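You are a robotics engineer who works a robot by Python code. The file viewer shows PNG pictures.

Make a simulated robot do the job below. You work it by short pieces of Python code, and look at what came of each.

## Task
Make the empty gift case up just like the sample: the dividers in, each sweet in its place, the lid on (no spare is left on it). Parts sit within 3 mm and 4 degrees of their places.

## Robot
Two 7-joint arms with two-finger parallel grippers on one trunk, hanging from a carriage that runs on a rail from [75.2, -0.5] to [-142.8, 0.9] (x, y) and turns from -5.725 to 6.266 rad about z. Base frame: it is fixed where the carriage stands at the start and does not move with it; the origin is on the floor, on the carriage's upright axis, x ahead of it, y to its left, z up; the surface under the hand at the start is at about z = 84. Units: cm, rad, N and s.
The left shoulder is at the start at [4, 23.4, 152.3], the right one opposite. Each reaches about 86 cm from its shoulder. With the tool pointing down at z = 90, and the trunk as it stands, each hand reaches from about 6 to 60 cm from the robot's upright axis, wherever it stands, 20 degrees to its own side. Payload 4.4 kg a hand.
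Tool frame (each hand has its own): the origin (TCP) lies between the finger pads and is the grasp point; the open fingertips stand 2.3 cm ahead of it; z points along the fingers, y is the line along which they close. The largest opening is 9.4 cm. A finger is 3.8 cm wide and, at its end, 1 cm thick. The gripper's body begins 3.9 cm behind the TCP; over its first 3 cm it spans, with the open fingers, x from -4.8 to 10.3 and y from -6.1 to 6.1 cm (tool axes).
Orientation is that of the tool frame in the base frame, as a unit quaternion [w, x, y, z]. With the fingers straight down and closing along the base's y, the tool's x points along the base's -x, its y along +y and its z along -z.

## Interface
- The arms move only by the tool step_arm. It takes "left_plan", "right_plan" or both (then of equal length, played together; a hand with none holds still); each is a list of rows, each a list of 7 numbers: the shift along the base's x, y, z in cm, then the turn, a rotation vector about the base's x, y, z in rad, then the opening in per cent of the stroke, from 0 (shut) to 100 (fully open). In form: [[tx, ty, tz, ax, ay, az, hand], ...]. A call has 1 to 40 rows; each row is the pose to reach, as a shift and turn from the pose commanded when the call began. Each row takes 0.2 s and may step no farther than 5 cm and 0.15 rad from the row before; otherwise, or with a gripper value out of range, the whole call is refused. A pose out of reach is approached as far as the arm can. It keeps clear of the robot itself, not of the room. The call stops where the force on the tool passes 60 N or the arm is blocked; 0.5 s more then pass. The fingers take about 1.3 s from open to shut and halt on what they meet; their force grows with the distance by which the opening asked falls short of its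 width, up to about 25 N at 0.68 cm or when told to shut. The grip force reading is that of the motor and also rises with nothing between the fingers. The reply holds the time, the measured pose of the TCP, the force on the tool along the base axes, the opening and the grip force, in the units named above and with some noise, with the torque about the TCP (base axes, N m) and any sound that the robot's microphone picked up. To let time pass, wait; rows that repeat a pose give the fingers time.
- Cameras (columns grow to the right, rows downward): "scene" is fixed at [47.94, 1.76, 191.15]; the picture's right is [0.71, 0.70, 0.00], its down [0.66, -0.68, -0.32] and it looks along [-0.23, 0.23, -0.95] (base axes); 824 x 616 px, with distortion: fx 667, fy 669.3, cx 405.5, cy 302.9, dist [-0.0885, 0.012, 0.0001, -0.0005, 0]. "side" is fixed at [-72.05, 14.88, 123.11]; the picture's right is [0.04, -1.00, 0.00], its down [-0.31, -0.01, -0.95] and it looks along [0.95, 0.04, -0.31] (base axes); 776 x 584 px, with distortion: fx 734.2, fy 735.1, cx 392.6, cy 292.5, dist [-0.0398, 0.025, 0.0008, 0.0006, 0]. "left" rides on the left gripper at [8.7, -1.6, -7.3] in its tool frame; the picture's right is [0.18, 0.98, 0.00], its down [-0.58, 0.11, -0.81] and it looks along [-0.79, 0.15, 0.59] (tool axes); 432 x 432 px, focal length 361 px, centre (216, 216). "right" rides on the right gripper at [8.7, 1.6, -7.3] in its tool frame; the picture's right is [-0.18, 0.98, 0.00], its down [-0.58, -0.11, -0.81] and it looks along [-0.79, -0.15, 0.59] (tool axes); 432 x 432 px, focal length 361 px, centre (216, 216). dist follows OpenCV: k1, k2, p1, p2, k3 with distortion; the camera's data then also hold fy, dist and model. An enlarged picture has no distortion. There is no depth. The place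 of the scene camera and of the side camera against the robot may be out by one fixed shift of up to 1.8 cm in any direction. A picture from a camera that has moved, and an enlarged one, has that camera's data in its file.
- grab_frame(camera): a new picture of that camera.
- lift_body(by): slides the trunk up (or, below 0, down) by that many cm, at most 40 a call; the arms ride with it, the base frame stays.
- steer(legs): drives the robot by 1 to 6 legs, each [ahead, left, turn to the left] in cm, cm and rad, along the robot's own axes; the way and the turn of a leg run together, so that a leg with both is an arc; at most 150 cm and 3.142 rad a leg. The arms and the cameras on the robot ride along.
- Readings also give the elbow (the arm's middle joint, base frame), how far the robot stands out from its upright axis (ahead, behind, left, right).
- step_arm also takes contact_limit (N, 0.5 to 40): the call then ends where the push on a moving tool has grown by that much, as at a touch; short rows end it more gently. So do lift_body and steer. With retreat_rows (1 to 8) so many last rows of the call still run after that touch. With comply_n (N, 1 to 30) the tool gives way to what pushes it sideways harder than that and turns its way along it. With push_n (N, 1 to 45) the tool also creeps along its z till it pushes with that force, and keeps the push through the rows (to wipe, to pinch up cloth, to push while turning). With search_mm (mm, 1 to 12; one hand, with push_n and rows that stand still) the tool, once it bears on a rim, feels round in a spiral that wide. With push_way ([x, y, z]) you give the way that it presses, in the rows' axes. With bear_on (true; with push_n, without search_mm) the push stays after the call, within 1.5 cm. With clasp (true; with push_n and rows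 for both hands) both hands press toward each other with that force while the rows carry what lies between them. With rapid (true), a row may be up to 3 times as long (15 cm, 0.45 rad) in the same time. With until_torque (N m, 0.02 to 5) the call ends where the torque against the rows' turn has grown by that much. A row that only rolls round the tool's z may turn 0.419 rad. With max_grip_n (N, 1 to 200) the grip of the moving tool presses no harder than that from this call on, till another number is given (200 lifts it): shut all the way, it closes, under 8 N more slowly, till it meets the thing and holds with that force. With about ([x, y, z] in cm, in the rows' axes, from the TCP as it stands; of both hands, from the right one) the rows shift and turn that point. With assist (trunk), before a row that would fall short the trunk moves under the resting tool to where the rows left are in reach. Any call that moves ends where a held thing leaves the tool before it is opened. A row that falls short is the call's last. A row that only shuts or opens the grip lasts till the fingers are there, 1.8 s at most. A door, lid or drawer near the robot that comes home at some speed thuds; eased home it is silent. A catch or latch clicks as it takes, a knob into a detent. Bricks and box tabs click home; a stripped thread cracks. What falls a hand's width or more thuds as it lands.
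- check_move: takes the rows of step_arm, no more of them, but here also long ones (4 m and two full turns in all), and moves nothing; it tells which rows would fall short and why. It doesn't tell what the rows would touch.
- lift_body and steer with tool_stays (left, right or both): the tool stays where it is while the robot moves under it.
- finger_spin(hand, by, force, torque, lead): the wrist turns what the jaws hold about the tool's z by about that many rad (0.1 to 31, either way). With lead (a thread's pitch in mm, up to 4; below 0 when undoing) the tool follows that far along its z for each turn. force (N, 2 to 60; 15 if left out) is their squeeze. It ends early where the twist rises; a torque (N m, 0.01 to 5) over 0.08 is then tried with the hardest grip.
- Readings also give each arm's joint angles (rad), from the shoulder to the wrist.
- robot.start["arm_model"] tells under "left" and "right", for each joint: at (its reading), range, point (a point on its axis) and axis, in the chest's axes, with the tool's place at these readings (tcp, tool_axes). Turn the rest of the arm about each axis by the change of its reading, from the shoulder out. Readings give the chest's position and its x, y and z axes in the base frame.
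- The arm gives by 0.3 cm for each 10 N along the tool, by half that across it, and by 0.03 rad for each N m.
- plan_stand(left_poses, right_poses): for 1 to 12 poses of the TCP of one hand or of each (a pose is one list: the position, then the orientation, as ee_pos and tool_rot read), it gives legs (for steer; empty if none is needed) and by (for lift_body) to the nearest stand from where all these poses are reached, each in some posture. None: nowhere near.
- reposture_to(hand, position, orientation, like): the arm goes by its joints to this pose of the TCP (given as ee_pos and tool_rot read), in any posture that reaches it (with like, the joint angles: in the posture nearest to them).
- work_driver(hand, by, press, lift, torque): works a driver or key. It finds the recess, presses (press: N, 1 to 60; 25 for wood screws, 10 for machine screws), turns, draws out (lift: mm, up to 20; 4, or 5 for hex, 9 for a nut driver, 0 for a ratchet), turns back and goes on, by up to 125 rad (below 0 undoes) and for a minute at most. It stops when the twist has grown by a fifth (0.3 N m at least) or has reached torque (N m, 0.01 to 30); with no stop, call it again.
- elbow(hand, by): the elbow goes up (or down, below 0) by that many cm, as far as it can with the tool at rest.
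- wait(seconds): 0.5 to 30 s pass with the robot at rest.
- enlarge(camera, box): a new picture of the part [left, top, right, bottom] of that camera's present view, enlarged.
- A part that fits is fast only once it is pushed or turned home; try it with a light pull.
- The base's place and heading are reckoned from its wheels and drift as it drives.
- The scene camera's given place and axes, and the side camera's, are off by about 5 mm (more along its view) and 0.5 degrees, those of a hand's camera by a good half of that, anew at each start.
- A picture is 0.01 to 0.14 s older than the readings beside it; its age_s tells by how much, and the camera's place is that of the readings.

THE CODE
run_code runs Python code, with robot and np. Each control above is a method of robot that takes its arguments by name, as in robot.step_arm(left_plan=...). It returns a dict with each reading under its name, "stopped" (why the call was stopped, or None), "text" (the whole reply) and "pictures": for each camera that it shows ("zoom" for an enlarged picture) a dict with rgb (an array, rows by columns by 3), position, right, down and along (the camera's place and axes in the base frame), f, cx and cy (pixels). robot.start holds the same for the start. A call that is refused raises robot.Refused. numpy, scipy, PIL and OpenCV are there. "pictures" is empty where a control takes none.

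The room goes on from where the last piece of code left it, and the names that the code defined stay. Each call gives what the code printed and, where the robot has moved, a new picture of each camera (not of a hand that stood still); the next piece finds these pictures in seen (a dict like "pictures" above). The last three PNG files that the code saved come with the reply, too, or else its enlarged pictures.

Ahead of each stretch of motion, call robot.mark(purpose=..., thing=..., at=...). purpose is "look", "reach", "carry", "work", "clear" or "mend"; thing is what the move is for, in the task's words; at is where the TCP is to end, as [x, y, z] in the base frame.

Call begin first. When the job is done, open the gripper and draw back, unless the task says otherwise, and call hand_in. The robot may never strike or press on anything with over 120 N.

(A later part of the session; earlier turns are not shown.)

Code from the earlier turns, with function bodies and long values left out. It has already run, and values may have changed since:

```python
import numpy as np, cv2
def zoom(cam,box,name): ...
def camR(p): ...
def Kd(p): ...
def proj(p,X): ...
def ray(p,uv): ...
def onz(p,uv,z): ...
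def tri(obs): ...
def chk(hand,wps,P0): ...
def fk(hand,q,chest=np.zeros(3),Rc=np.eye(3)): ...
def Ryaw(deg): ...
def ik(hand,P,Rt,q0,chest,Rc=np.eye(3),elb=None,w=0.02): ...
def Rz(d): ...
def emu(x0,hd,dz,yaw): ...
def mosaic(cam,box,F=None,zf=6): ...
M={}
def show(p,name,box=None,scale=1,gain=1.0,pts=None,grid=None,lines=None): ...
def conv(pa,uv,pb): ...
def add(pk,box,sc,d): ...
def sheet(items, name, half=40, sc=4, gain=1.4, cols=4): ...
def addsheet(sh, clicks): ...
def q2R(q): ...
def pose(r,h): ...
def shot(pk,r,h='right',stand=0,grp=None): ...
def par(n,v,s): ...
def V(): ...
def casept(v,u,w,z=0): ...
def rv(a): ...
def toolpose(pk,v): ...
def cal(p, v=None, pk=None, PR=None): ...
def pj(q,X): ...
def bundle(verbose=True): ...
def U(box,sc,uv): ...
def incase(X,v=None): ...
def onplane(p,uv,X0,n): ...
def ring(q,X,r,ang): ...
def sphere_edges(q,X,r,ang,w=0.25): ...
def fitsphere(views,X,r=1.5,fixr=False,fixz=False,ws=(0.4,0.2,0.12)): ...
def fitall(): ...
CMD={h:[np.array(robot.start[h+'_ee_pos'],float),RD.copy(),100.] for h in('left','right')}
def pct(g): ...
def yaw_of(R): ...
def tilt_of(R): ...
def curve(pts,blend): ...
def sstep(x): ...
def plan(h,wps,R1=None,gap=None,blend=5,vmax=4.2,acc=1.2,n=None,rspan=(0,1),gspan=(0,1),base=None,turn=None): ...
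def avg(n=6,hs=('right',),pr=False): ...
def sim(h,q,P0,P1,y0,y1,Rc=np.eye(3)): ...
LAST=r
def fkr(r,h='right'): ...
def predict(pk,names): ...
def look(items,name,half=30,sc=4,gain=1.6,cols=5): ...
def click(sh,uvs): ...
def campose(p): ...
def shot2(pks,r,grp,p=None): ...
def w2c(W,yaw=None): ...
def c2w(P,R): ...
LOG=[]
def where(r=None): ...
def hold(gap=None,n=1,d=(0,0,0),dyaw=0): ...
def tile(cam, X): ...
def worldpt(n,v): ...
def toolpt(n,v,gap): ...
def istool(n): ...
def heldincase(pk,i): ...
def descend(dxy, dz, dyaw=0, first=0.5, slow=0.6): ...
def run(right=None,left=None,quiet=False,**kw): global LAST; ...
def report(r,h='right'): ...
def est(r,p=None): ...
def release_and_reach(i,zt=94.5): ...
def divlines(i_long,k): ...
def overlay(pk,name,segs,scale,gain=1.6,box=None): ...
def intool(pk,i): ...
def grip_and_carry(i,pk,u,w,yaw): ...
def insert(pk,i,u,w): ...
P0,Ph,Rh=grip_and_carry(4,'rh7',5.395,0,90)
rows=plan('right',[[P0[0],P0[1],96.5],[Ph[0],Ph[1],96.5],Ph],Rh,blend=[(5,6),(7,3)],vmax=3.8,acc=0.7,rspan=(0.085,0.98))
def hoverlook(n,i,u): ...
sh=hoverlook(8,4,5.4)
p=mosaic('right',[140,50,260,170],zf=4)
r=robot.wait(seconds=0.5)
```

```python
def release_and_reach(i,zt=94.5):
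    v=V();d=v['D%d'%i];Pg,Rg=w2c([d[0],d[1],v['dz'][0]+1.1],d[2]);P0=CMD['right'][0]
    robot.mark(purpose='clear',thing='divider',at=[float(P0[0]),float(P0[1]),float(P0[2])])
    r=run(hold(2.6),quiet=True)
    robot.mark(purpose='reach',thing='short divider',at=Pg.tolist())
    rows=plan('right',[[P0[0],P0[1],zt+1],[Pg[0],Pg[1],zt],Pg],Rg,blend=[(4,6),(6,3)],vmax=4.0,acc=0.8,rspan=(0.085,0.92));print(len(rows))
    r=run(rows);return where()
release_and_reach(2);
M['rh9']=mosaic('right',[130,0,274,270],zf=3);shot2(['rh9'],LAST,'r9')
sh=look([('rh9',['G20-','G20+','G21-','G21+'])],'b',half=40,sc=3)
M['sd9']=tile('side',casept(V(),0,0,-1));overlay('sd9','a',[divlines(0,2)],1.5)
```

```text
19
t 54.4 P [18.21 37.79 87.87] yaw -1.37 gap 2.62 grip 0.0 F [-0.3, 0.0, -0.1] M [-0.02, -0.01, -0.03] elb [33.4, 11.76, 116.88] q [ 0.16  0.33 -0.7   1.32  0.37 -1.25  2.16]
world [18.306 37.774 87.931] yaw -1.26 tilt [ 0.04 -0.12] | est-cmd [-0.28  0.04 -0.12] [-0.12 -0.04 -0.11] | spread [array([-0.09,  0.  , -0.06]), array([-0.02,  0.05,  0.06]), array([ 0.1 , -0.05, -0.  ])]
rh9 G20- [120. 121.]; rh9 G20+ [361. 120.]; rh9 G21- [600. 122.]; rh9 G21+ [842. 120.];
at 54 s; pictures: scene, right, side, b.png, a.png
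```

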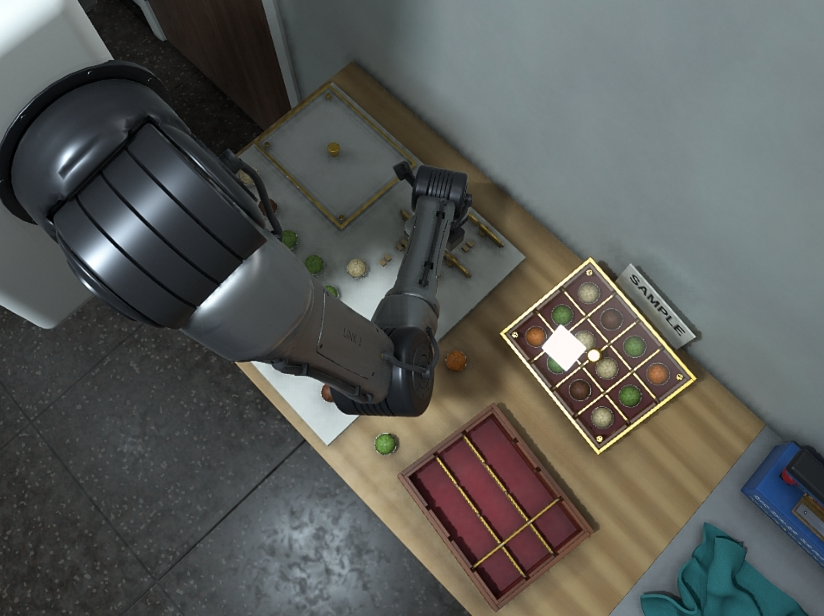

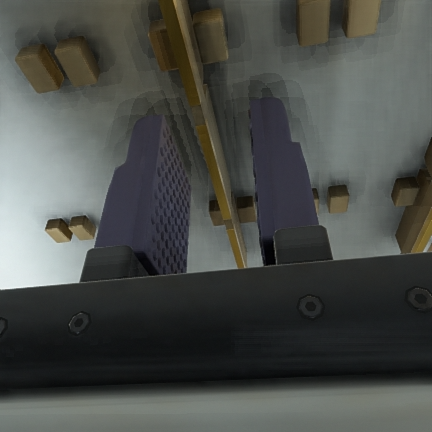

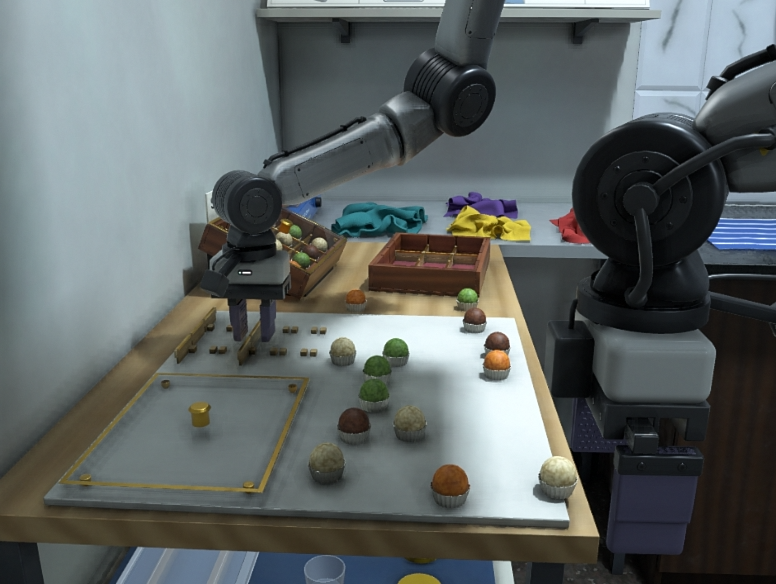

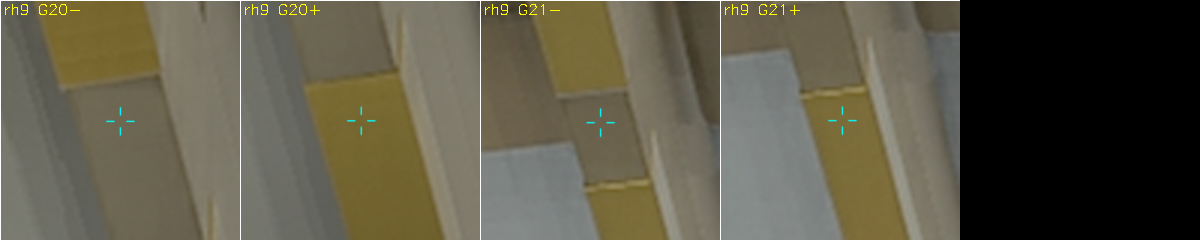

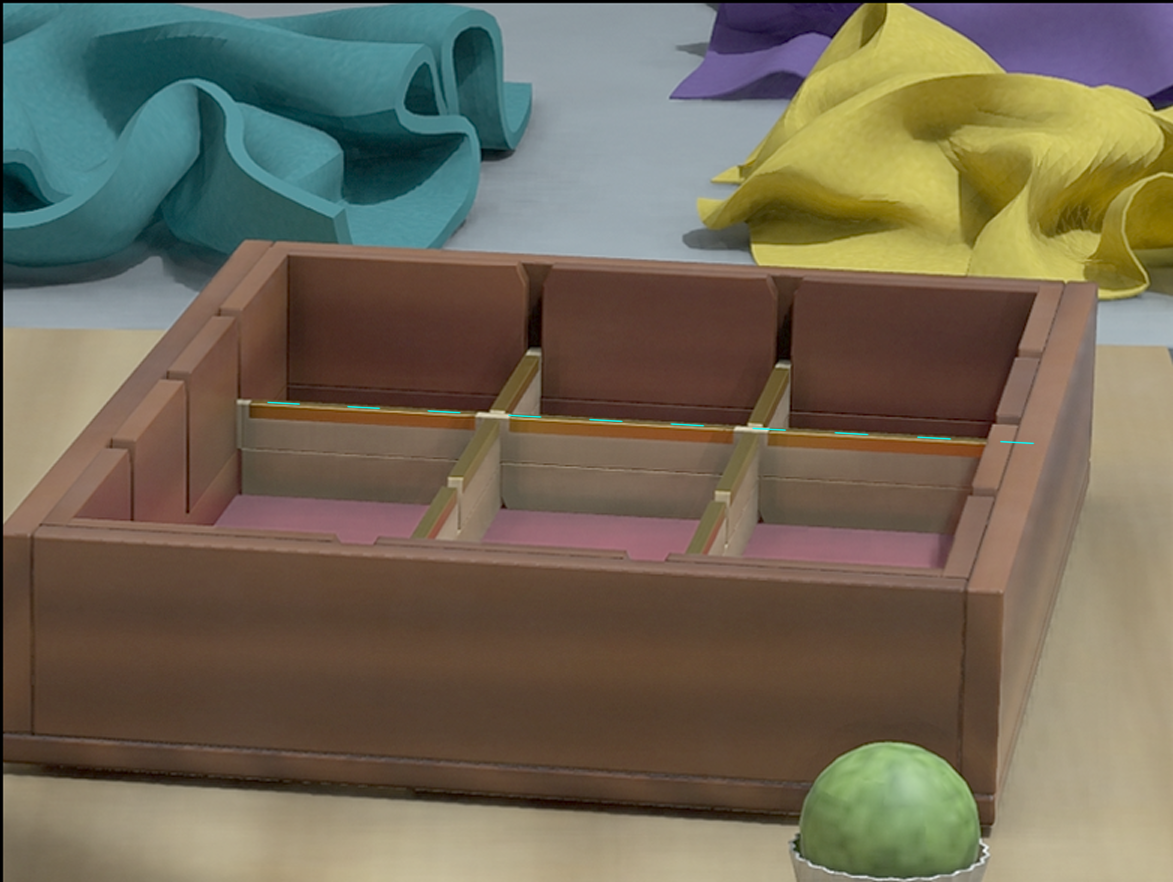

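```python
click(sh,[(110,83),(352,80),(592,94),(834,94)])
bundle(['e_r9','D2','odo1'])
def rebias(n=5,k=1.0):
    b=np.mean([l[1] for l in LOG[-n:]],0)*k;CMD['right'][0]=CMD['right'][0]+b
    for l in LOG: l[1][:]-=b
    print('rebias',b)
rebias(7)
P0,Ph,Rh=grip_and_carry(2,'rh9',0,0,90)
rows=plan('right',[[P0[0],P0[1],96.5],[30,24,96.5],[Ph[0],Ph[1],96.5],Ph],Rh,blend=[(5,5),(8,10),(7,3)],vmax=3.8,acc=0.7,rspan=(0.085,0.98));print(len(rows))
r=run(rows);where();
sh=hoverlook(10,2,0)
```

```text
rms mm 0.14297527073699476 worst [('sd0R', 'tMf', array([0. , 0.8])), ('sd0R', 'tMn', array([-0.5, -0.4])), ('rh3', 'tPn', array([-0.3,  0.5])), ('sc0', 'Inm', array([-0.5,  0.1])), ('rh2', 'D0f', array([-0.2,  0.5])), ('sd0', 'Cnp', array([ 0.1, -0.5]))]
D2 [18.5833 37.7312 -1.1505] +- [0.0885 0.0468 0.1204]
odo1 [ 0.013  -0.004  -0.0002] +- [0.0697 0.0729 0.0016]
e_r9 [ 0.0641  0.0109  0.0705  0.     -0.0001  0.0001] +- [0.0383 0.0226 0.038  0.001  0.001  0.001 ]
rebias [-0.077  0.053 -0.083]
in tool [array([ 8.304, -0.067,  1.053]), array([-8.708, -0.034,  1.067])] tilt [ 0.044 -0.118]
t 55.4 P [18.47 37.78 87.9 ] yaw -1.37 gap 0.22 grip 24.7 F [-0.6, -0.4, 0.2] M [-0.01, 0.05, 0.01] elb [33.6, 11.67, 117.26] q [ 0.15  0.33 -0.7   1.33  0.37 -1.25  2.16]
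20
t 59.7 P [54.36 13.02 92.34] yaw 81.08 gap 0.22 grip 25.2 F [0.3, -0.6, 0.2] M [-0.02, 0.01, -0.01] elb [58.49, 2.45, 139.17] q [-0.24  1.28 -0.99  1.55  0.88 -0.42  0.73]
world [54.384 13.116 92.425] yaw 80.99 tilt [-0.04 -0.17] | est-cmd [-0.17 -0.03  0.06] [-0.17  0.04 -0.24] | spread [array([-0.01, -0.11, -0.09]), array([-0.02,  0.13, -0.02]), array([ 0.03, -0.02,  0.11])]
sc10n H2n [121. 121.]; sc10f H2f [361. 121.]; sd10 H2n [600. 122.]; sd10 H2f [840. 120.]; sd10 H2N [1082.  122.]; sd10 H2F [121. 361.]; sd10 hPn [362. 361.]; sd10 hPf [600. 361.]; rh10 H2g [842. 361.]; rh10 H2G [1082.  362.]; rh10 Kp0- [120. 600.]; rh10 Kp0+ [360. 602.]; rh10 Kp1- [600. 600.]; rh10 Kp1+ [842. 600.]; rh10 Kp2- [1082.  601.]; rh10 Kp2+ [121. 841.]; rh10 Kf1- [361. 842.]; rh10 Kf1+ [600. 840.]; rh10 Ifp [841. 841.]; rh10 Ffp [1080.  840.]; rh10 Fnp [ 121. 1082.];
at 60 s; pictures: scene, right, side, b.png
```

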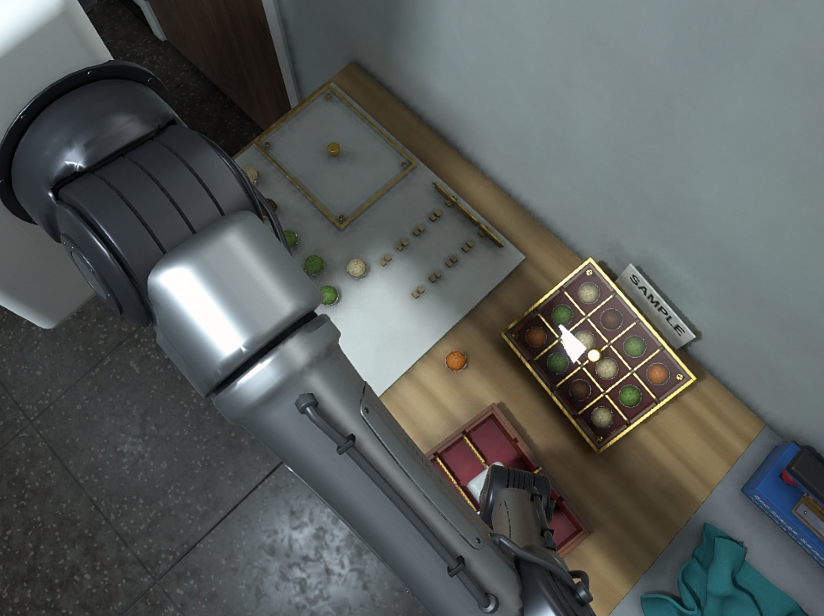

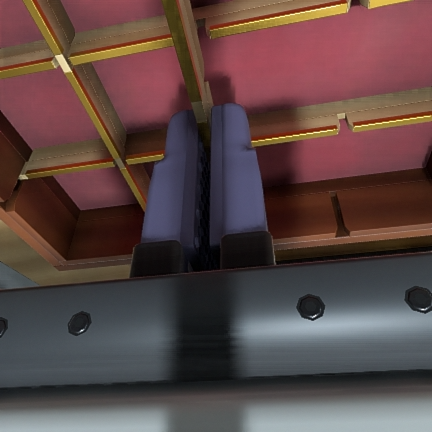

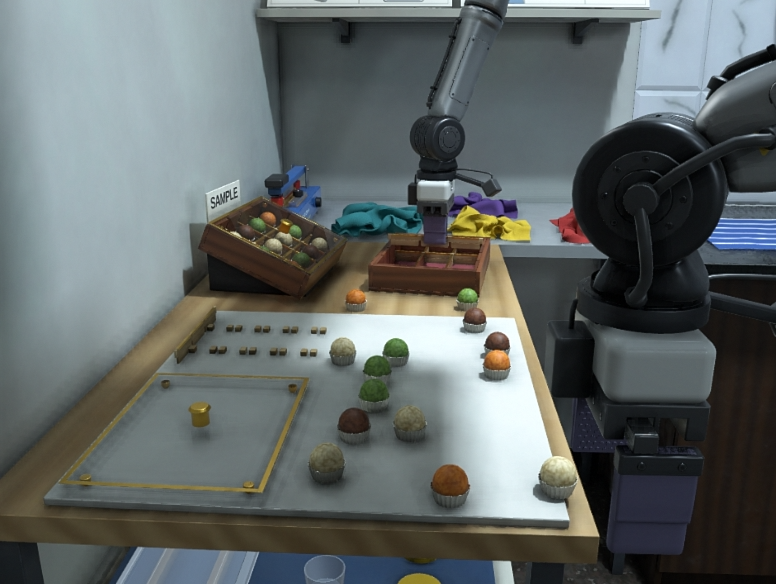

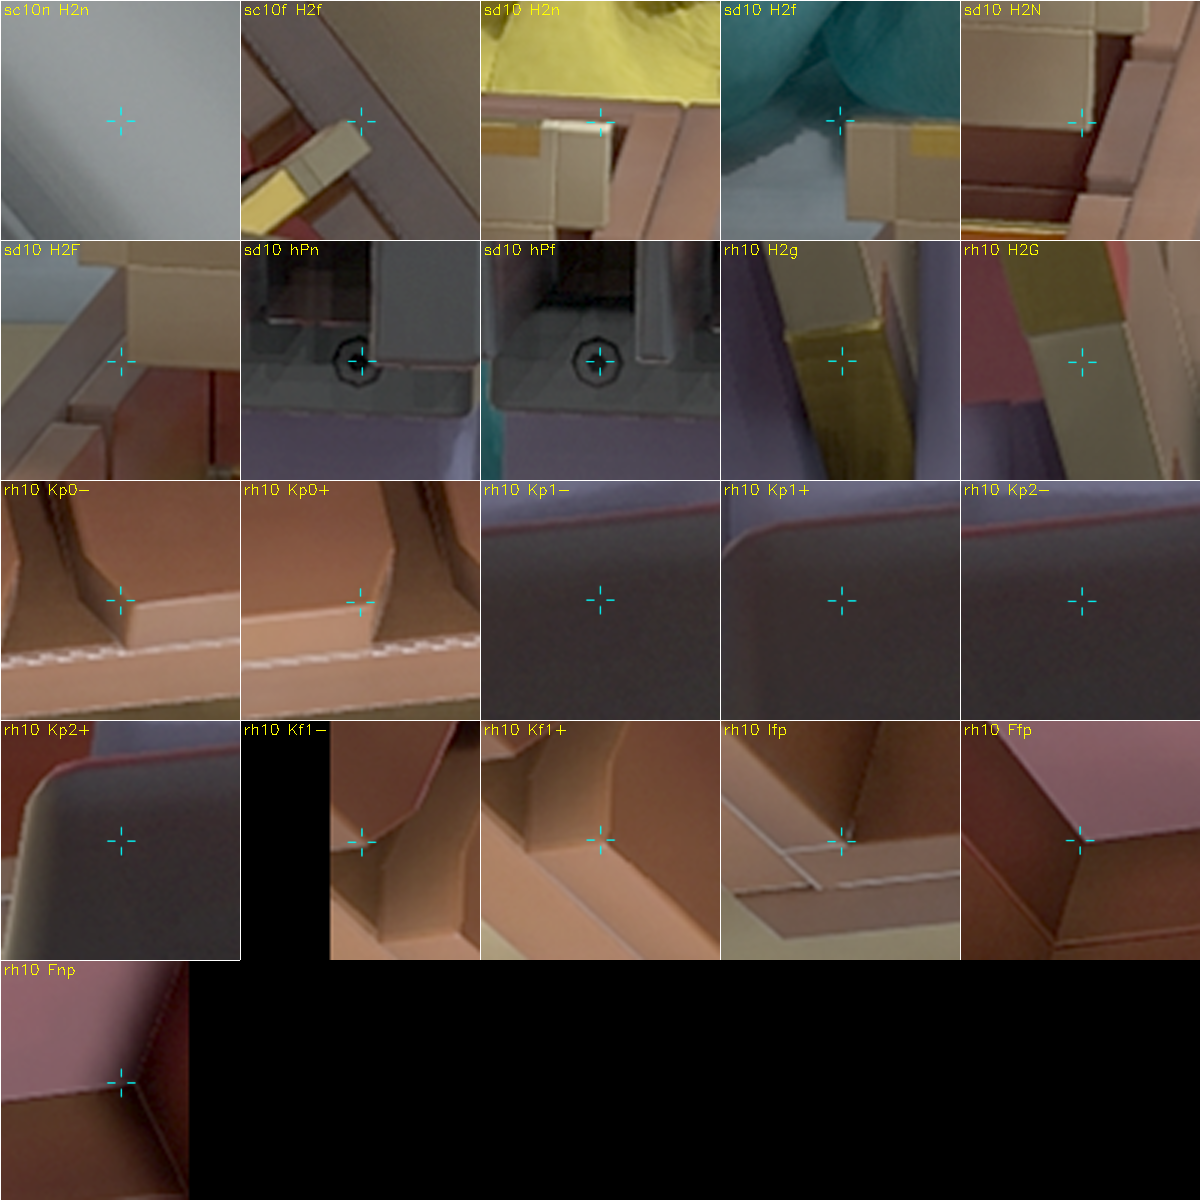

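```python
click(sh,[(359,134),(613,124),(846,122),(358,362),(598,362),(833,330),(1078,331),(132,604),(374,604),(367,845),(606,844),(847,846),(1085,842),(135,1083)])
bundle(['e_r10','held2','case'])
def insert(pk,i,u,w):
    E=heldincase(pk,i);mid=(E[0]+E[1])/2;dd=E[1]-E[0]
    ang=(np.degrees(np.arctan2(dd[1],dd[0]))+45)%90-45
    v=V();off=np.array([u-mid[0],w-mid[1],0]);print('corr',off,-ang)
    assert np.linalg.norm(off)<0.4 and abs(ang)<0.8
    dxy=Rz(v['case'][2])@off;dz=mid[2]+1.83+0.2
    robot.mark(purpose='carry',thing='short divider',at=(CMD['right'][0]+dxy-[0,0,dz-0.2]).tolist())
    r=run(descend(dxy,dz,-ang),contact_limit=4);W,Rw=where();print('tcp in case',incase(W),'divider top',incase(W)[2]-v['held%d'%i][2])
insert('rh10',2,0,0)
```

```text
rms mm 0.14069869500947052 worst [('sd0R', 'tMf', array([0. , 0.8])), ('sd0R', 'tMn', array([-0.5, -0.4])), ('rh3', 'tPn', array([-0.3,  0.5])), ('rh2', 'D0f', array([-0.2,  0.5])), ('sc0', 'Inm', array([-0.5,  0.1])), ('sd0', 'Cnp', array([ 0.1, -0.5]))]
case [54.5719 13.3401 -8.7748 88.7109] +- [0.0669 0.0367 0.0924 0.0337]
held2 [-0.0935 -0.0009  1.0614  0.0001  0.0001] +- [0.0206 0.0115 0.0316 0.001  0.002 ]
e_r10 [ 0.0437  0.0118 -0.0236 -0.0004  0.0002 -0.0003] +- [0.0262 0.0223 0.0203 0.0009 0.0008 0.0009]
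ends in case [-0.145 -8.65   2.66 ] [-0.069  8.371  2.598] mid [-0.107 -0.139  2.629] tcp [-0.108 -0.229  3.691]
corr [0.107 0.139 0.   ] 0.25331139753936327
t 62.0 P [54.5  13.21 89.16] yaw 81.24 gap 0.22 grip 24.9 F [-2.5, 0.4, 0.8] M [0.04, -0.02, -0.07] elb [57.54, 2.76, 136.08] q [-0.19  1.2  -1.02  1.43  0.94 -0.4   0.62]
  >> ["stopped in row 9 (right hand): the force on the tool changed by as much as was asked; the commanded pose now lies on the row's line, as far along as the tool got"]
world [54.614 13.164 89.228] yaw 81.33 tilt [-0.05 -0.19] | est-cmd [-0.07 -0.1   0.04] [-0.19  0.05 -0.15] | spread [array([-0.09,  0.03, -0.07]), array([-0.07,  0.05, -0.01]), array([ 0.16, -0.08,  0.07])]
tcp in case [ 0.068 -0.167  0.517] divider top -0.544551739311483
at 62 s; pictures: scene, right, side
```

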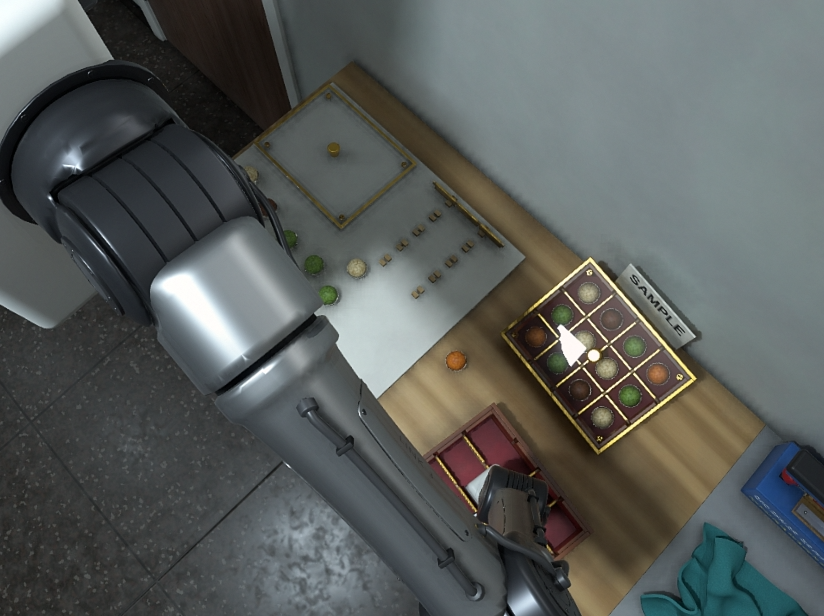

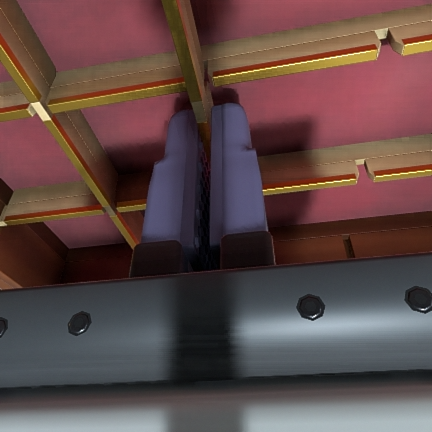

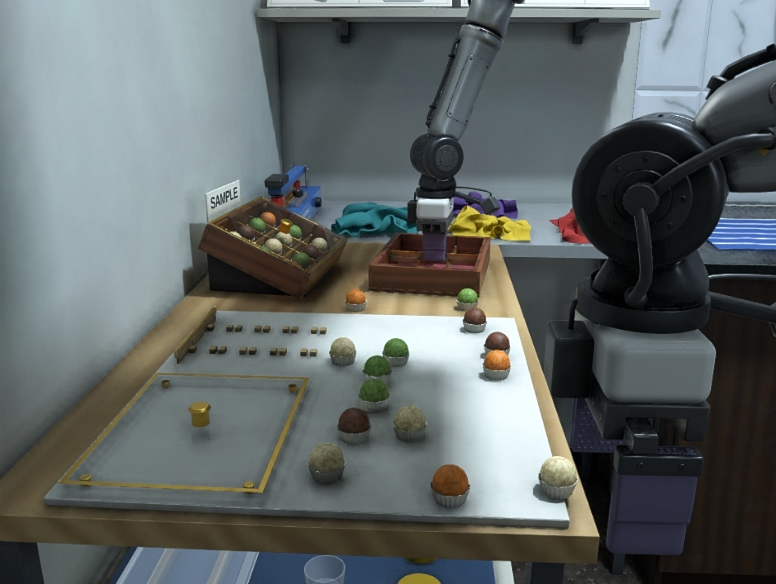

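```python
r=robot.wait(seconds=1);print(r['right_wrist_force'],r['right_moment'])
M['rh11']=mosaic('right',[140,20,280,160],zf=4);show(M['rh11'],'a',None,1.3,1.7)
M['sc11']=tile('scene',casept(V(),0,7,0));show(M['sc11'],'c',[250,150,600,450],3,1.7);
```

```text
[-2.7, 0.1, 0.7] [-0.02, 0.08, -0.04]
at 63 s; pictures: scene, side, a.png, c.png
```

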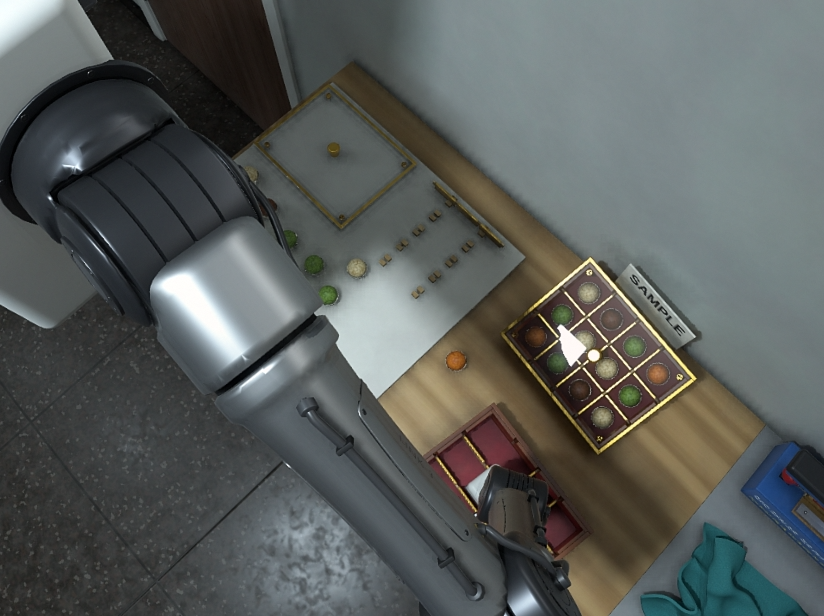

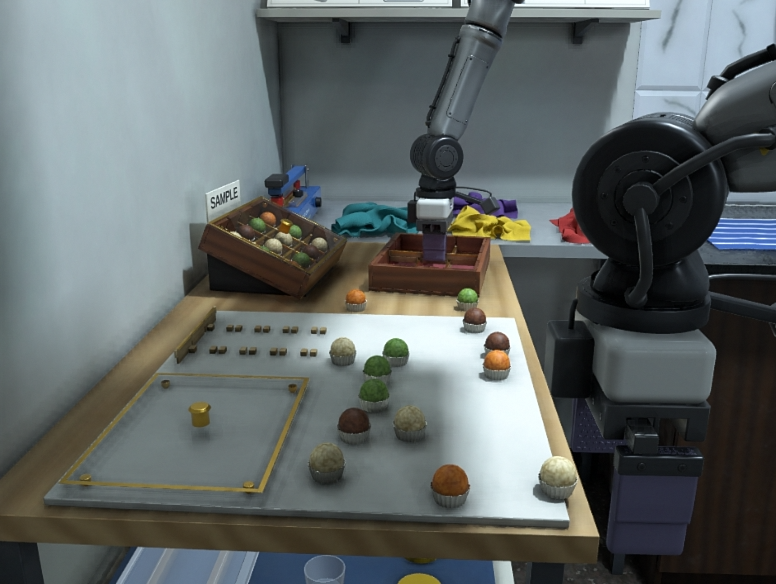

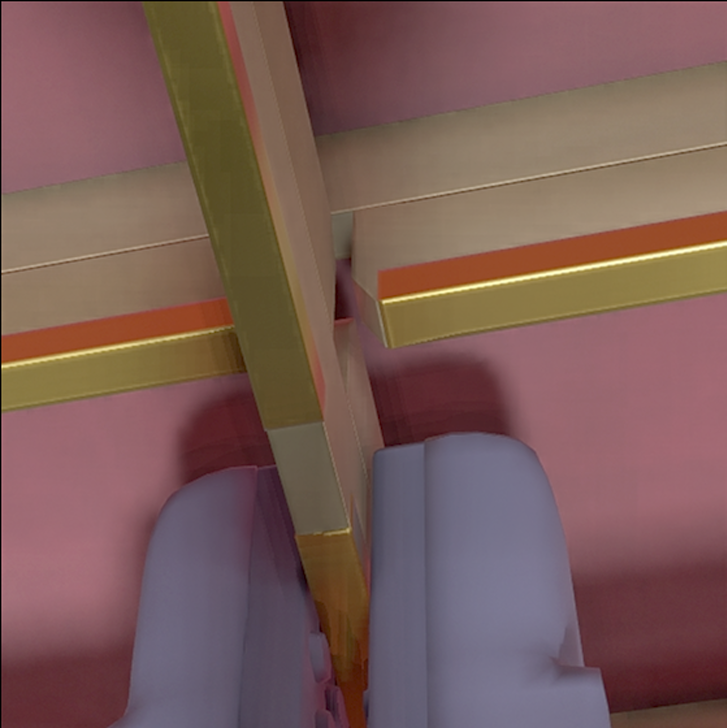

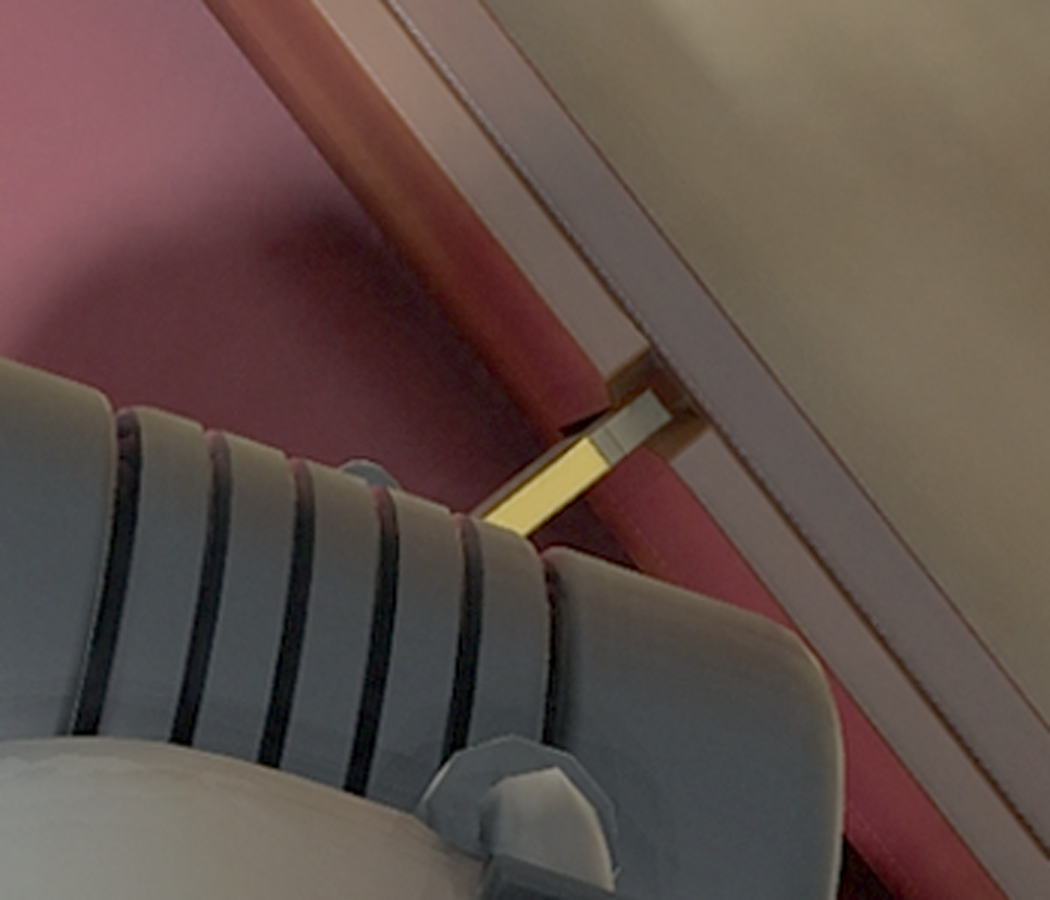

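```python
v=V();dxy=Rz(v['case'][2])@[-0.085,0.01,0]
robot.mark(purpose='carry',thing='short divider',at=(CMD['right'][0]+dxy-[0,0,1.3]).tolist())
r=run(descend(dxy,1.5,-0.1,first=0.4),contact_limit=6);W,Rw=where();print('tcp in case',incase(W),'divider top',incase(W)[2]-v['held2'][2])
```

```text
t 64.8 P [54.63 13.32 87.85] yaw 81.40 gap 0.22 grip 24.6 F [-0.1, -0.4, 0.0] M [0.04, 0.01, -0.06] elb [56.72, 2.76, 134.91] q [-0.18  1.16 -1.04  1.37  0.97 -0.39  0.57]
  >> ["stopped in row 5 (right hand): the force on the tool changed by as much as was asked; the commanded pose now lies on the row's line, as far along as the tool got"]
world [54.645 13.214 87.864] yaw 81.37 tilt [ 0.01 -0.15] | est-cmd [ 0.04 -0.07  0.  ] [-0.15 -0.01 -0.02] | spread [array([ 0.  ,  0.09, -0.01]), array([-0.05, -0.04,  0.01]), array([ 0.04, -0.06,  0.01])]
tcp in case [ 0.091 -0.114 -0.847] divider top -1.9084458386207888
at 65 s; pictures: scene, right, side
```

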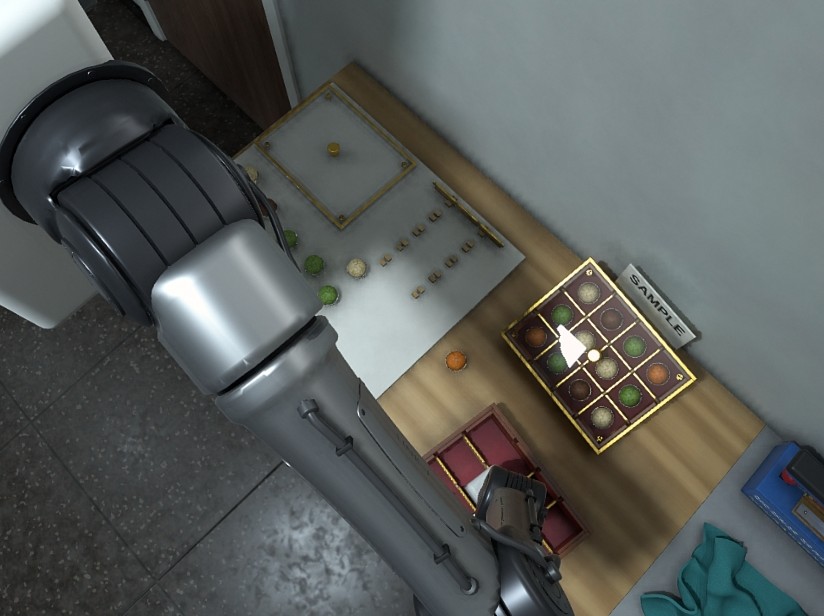

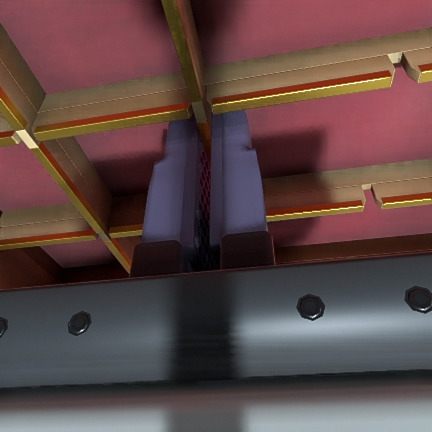

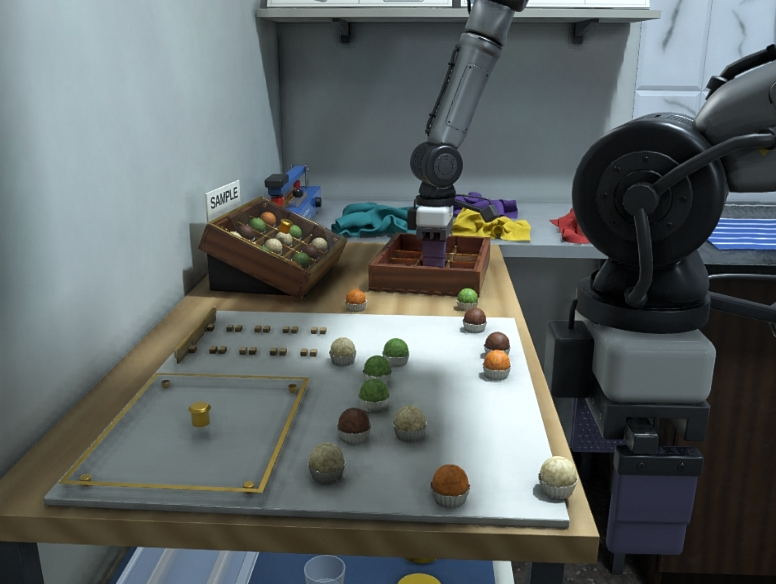

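```python
release_and_reach(0,95);
M['rh12']=mosaic('right',[130,0,274,270],zf=3);shot2(['rh12'],LAST,'r12')
sh=look([('rh12',['G00-','G00+','G01-','G01+'])],'b',half=40,sc=3)
M['sc12']=mosaic('scene',[400,400,600,610],zf=4)
overlay('sc12','c',[divlines(1,1),divlines(1,0)]+[divlines(0,k) for k in range(3)],0.8)
```

```text
20
t 70.0 P [18.64 45.67 87.96] yaw -1.03 gap 2.62 grip 0.1 F [0.0, 0.5, 0.2] M [0.0, 0.01, 0.0] elb [30.8, 18.85, 118.71] q [ 0.35  0.26 -0.72  1.04  0.45 -1.2   2.06]
world [18.665 45.624 88.022] yaw -0.98 tilt [-0.03  0.1 ] | est-cmd [-0.07 -0.08 -0.02] [0.1  0.03 0.1 ] | spread [array([-0.  ,  0.04, -0.06]), array([-0.03, -0.02, -0.04]), array([ 0.03, -0.02,  0.1 ])]
rh12 G00- [120. 122.]; rh12 G00+ [362. 120.]; rh12 G01- [602. 121.]; rh12 G01+ [840. 122.];
at 70 s; pictures: scene, right, side, b.png, c.png
```

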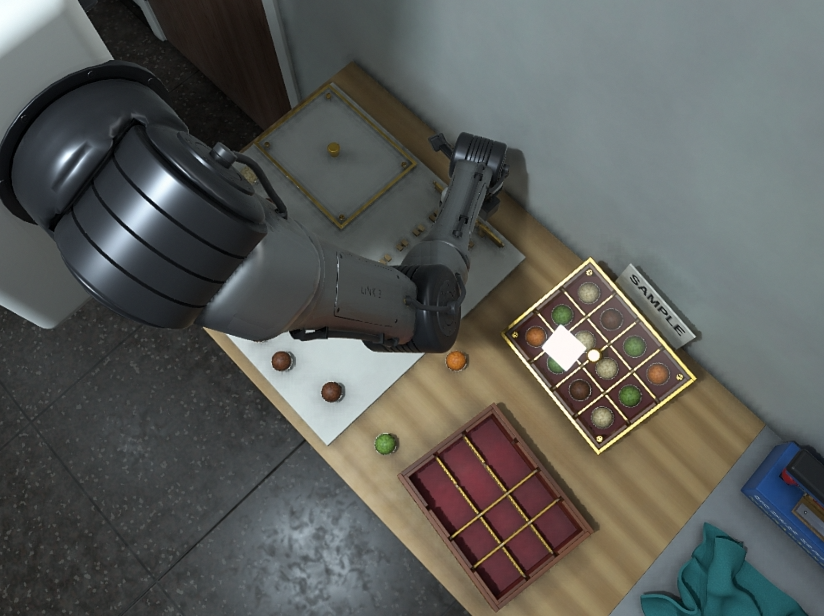

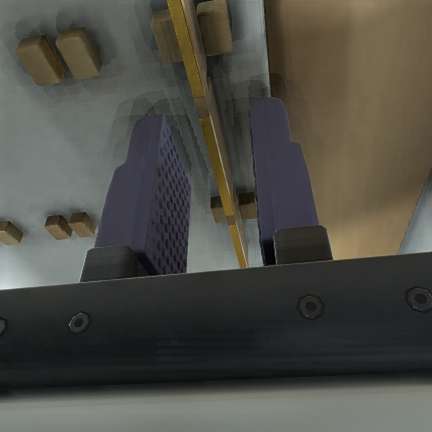

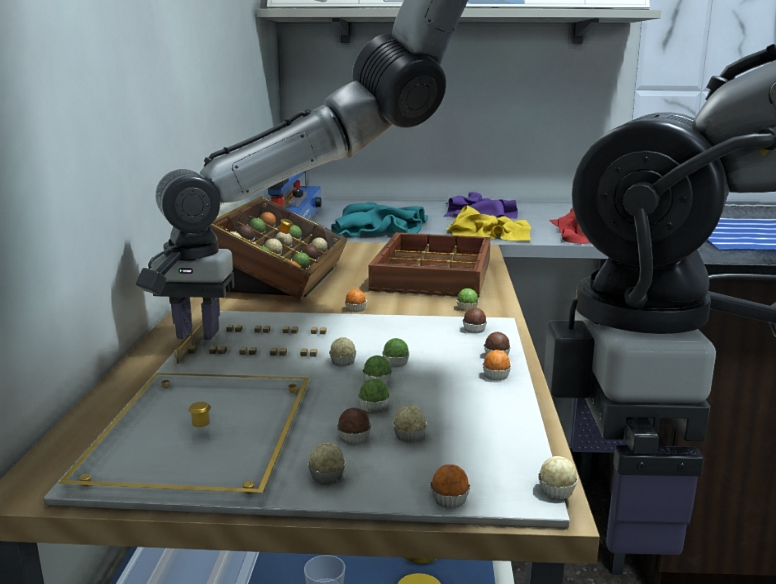

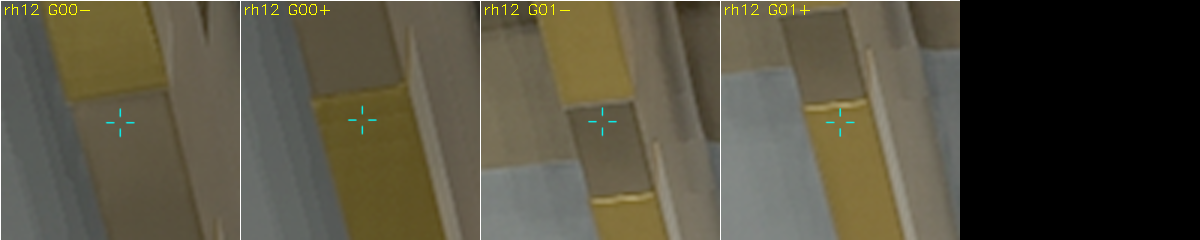

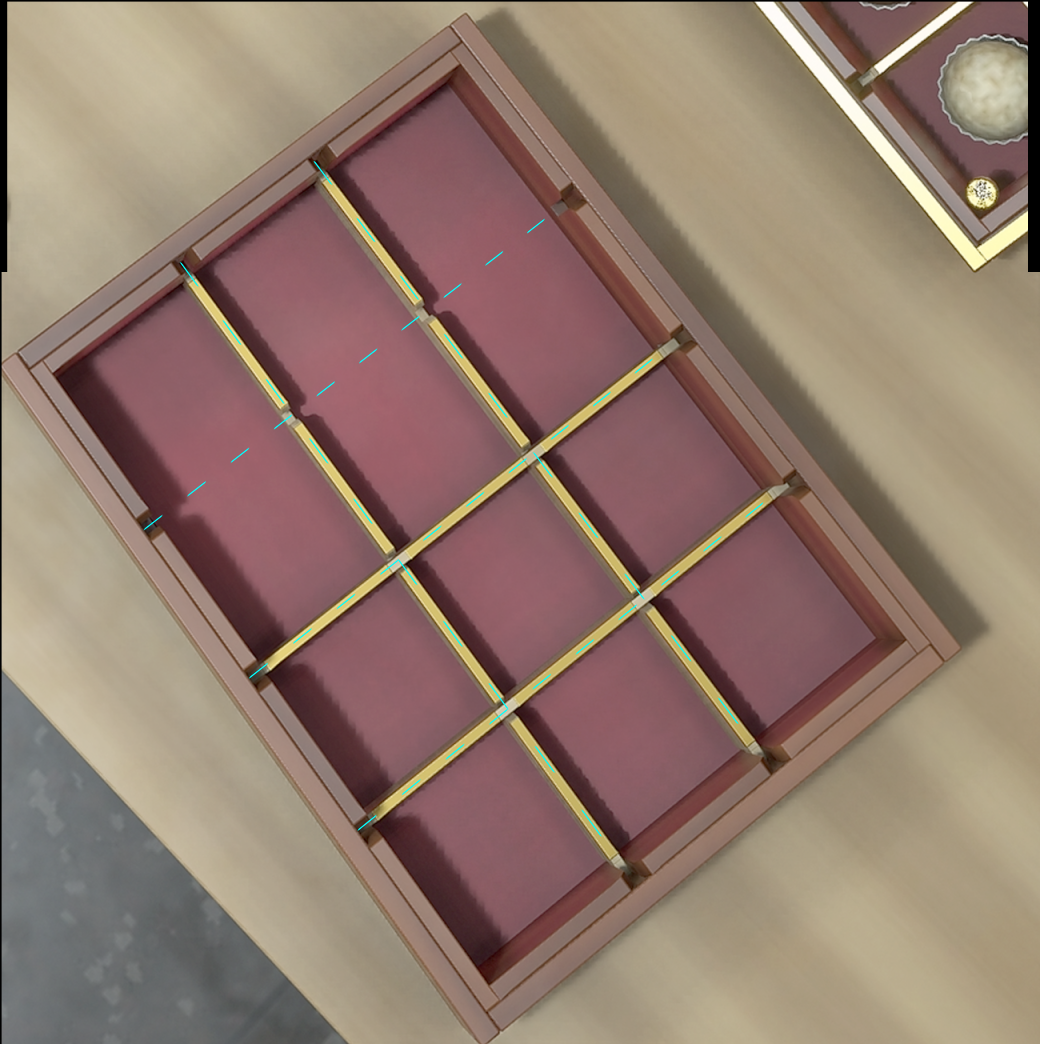

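```python
click(sh,[(118,96),(359,95),(599,104),(835,106)])
bundle(['e_r12','D0','odo1'])
P0,Ph,Rh=grip_and_carry(0,'rh12',-5.395,0,90)
rows=plan('right',[[P0[0],P0[1],96.8],[28,25,96.8],[Ph[0],Ph[1],96.5],Ph],Rh,blend=[(5,5),(10,10),(7,3)],vmax=3.8,acc=0.7,rspan=(0.085,0.98));print(len(rows))
r=run(rows);where();
sh=hoverlook(13,0,-5.4)
```

```text
rms mm 0.13976283352608113 worst [('sd0R', 'tMf', array([0. , 0.8])), ('sd0R', 'tMn', array([-0.5, -0.4])), ('rh3', 'tPn', array([-0.3,  0.5])), ('sc0', 'Inm', array([-0.5,  0.1])), ('rh2', 'D0f', array([-0.2,  0.5])), ('sd0', 'Cnp', array([ 0.1, -0.5]))]
D0 [18.7256 45.7068 -1.0793] +- [0.0954 0.048  0.1213]
odo1 [ 0.02   -0.0023 -0.0003] +- [0.0682 0.0721 0.0016]
e_r12 [ 0.0384  0.0006  0.0393  0.     -0.      0.0001] +- [0.0333 0.0227 0.0328 0.001  0.001  0.001 ]
in tool [array([8.498, 0.095, 1.126]), array([-8.527,  0.064,  1.116])] tilt [-0.031  0.097]
t 71.0 P [18.7 45.8 88. ] yaw -0.92 gap 0.24 grip 24.7 F [-0.1, 0.3, -0.5] M [-0.01, -0.02, -0.01] elb [30.8, 18.85, 118.71] q [ 0.36  0.26 -0.72  1.04  0.45 -1.19  2.06]
20
t 75.5 P [49.27 14.2  92.34] yaw 80.92 gap 0.24 grip 25.0 F [-0.8, 0.3, 0.3] M [-0.02, -0.01, 0.02] elb [58.09, 2.42, 137.86] q [-0.22  1.24 -1.01  1.66  0.67 -0.53  0.94]
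world [49.288 14.065 92.38 ] yaw 80.96 tilt [-0.11 -0.02] | est-cmd [ 0.05 -0.08 -0.05] [-0.02  0.11 -0.27] | spread [array([ 0.01,  0.12, -0.04]), array([-0.16, -0.06, -0.03]), array([ 0.15, -0.06,  0.07])]
sc13n H0n [122. 120.]; sc13f H0f [360. 121.]; sd13 H0n [600. 121.]; sd13 H0f [841. 121.]; sd13 H0N [1081.  122.]; sd13 H0F [121. 360.]; sd13 hPn [362. 361.]; sd13 hPf [602. 360.]; rh13 H0g [842. 362.]; rh13 H0G [1081.  360.]; rh13 Kp0- [120. 601.]; rh13 Kp0+ [361. 602.]; rh13 Kp1- [602. 602.]; rh13 Kp1+ [840. 602.]; rh13 Kp2- [1082.  602.]; rh13 Kp2+ [120. 841.]; rh13 Kn1- [360. 842.]; rh13 Kn1+ [602. 840.]; rh13 Ffp [842. 842.]; rh13 Inp [1082.  842.]; rh13 Fnp [ 120. 1081.];
at 75 s; pictures: scene, right, side, b.png
```

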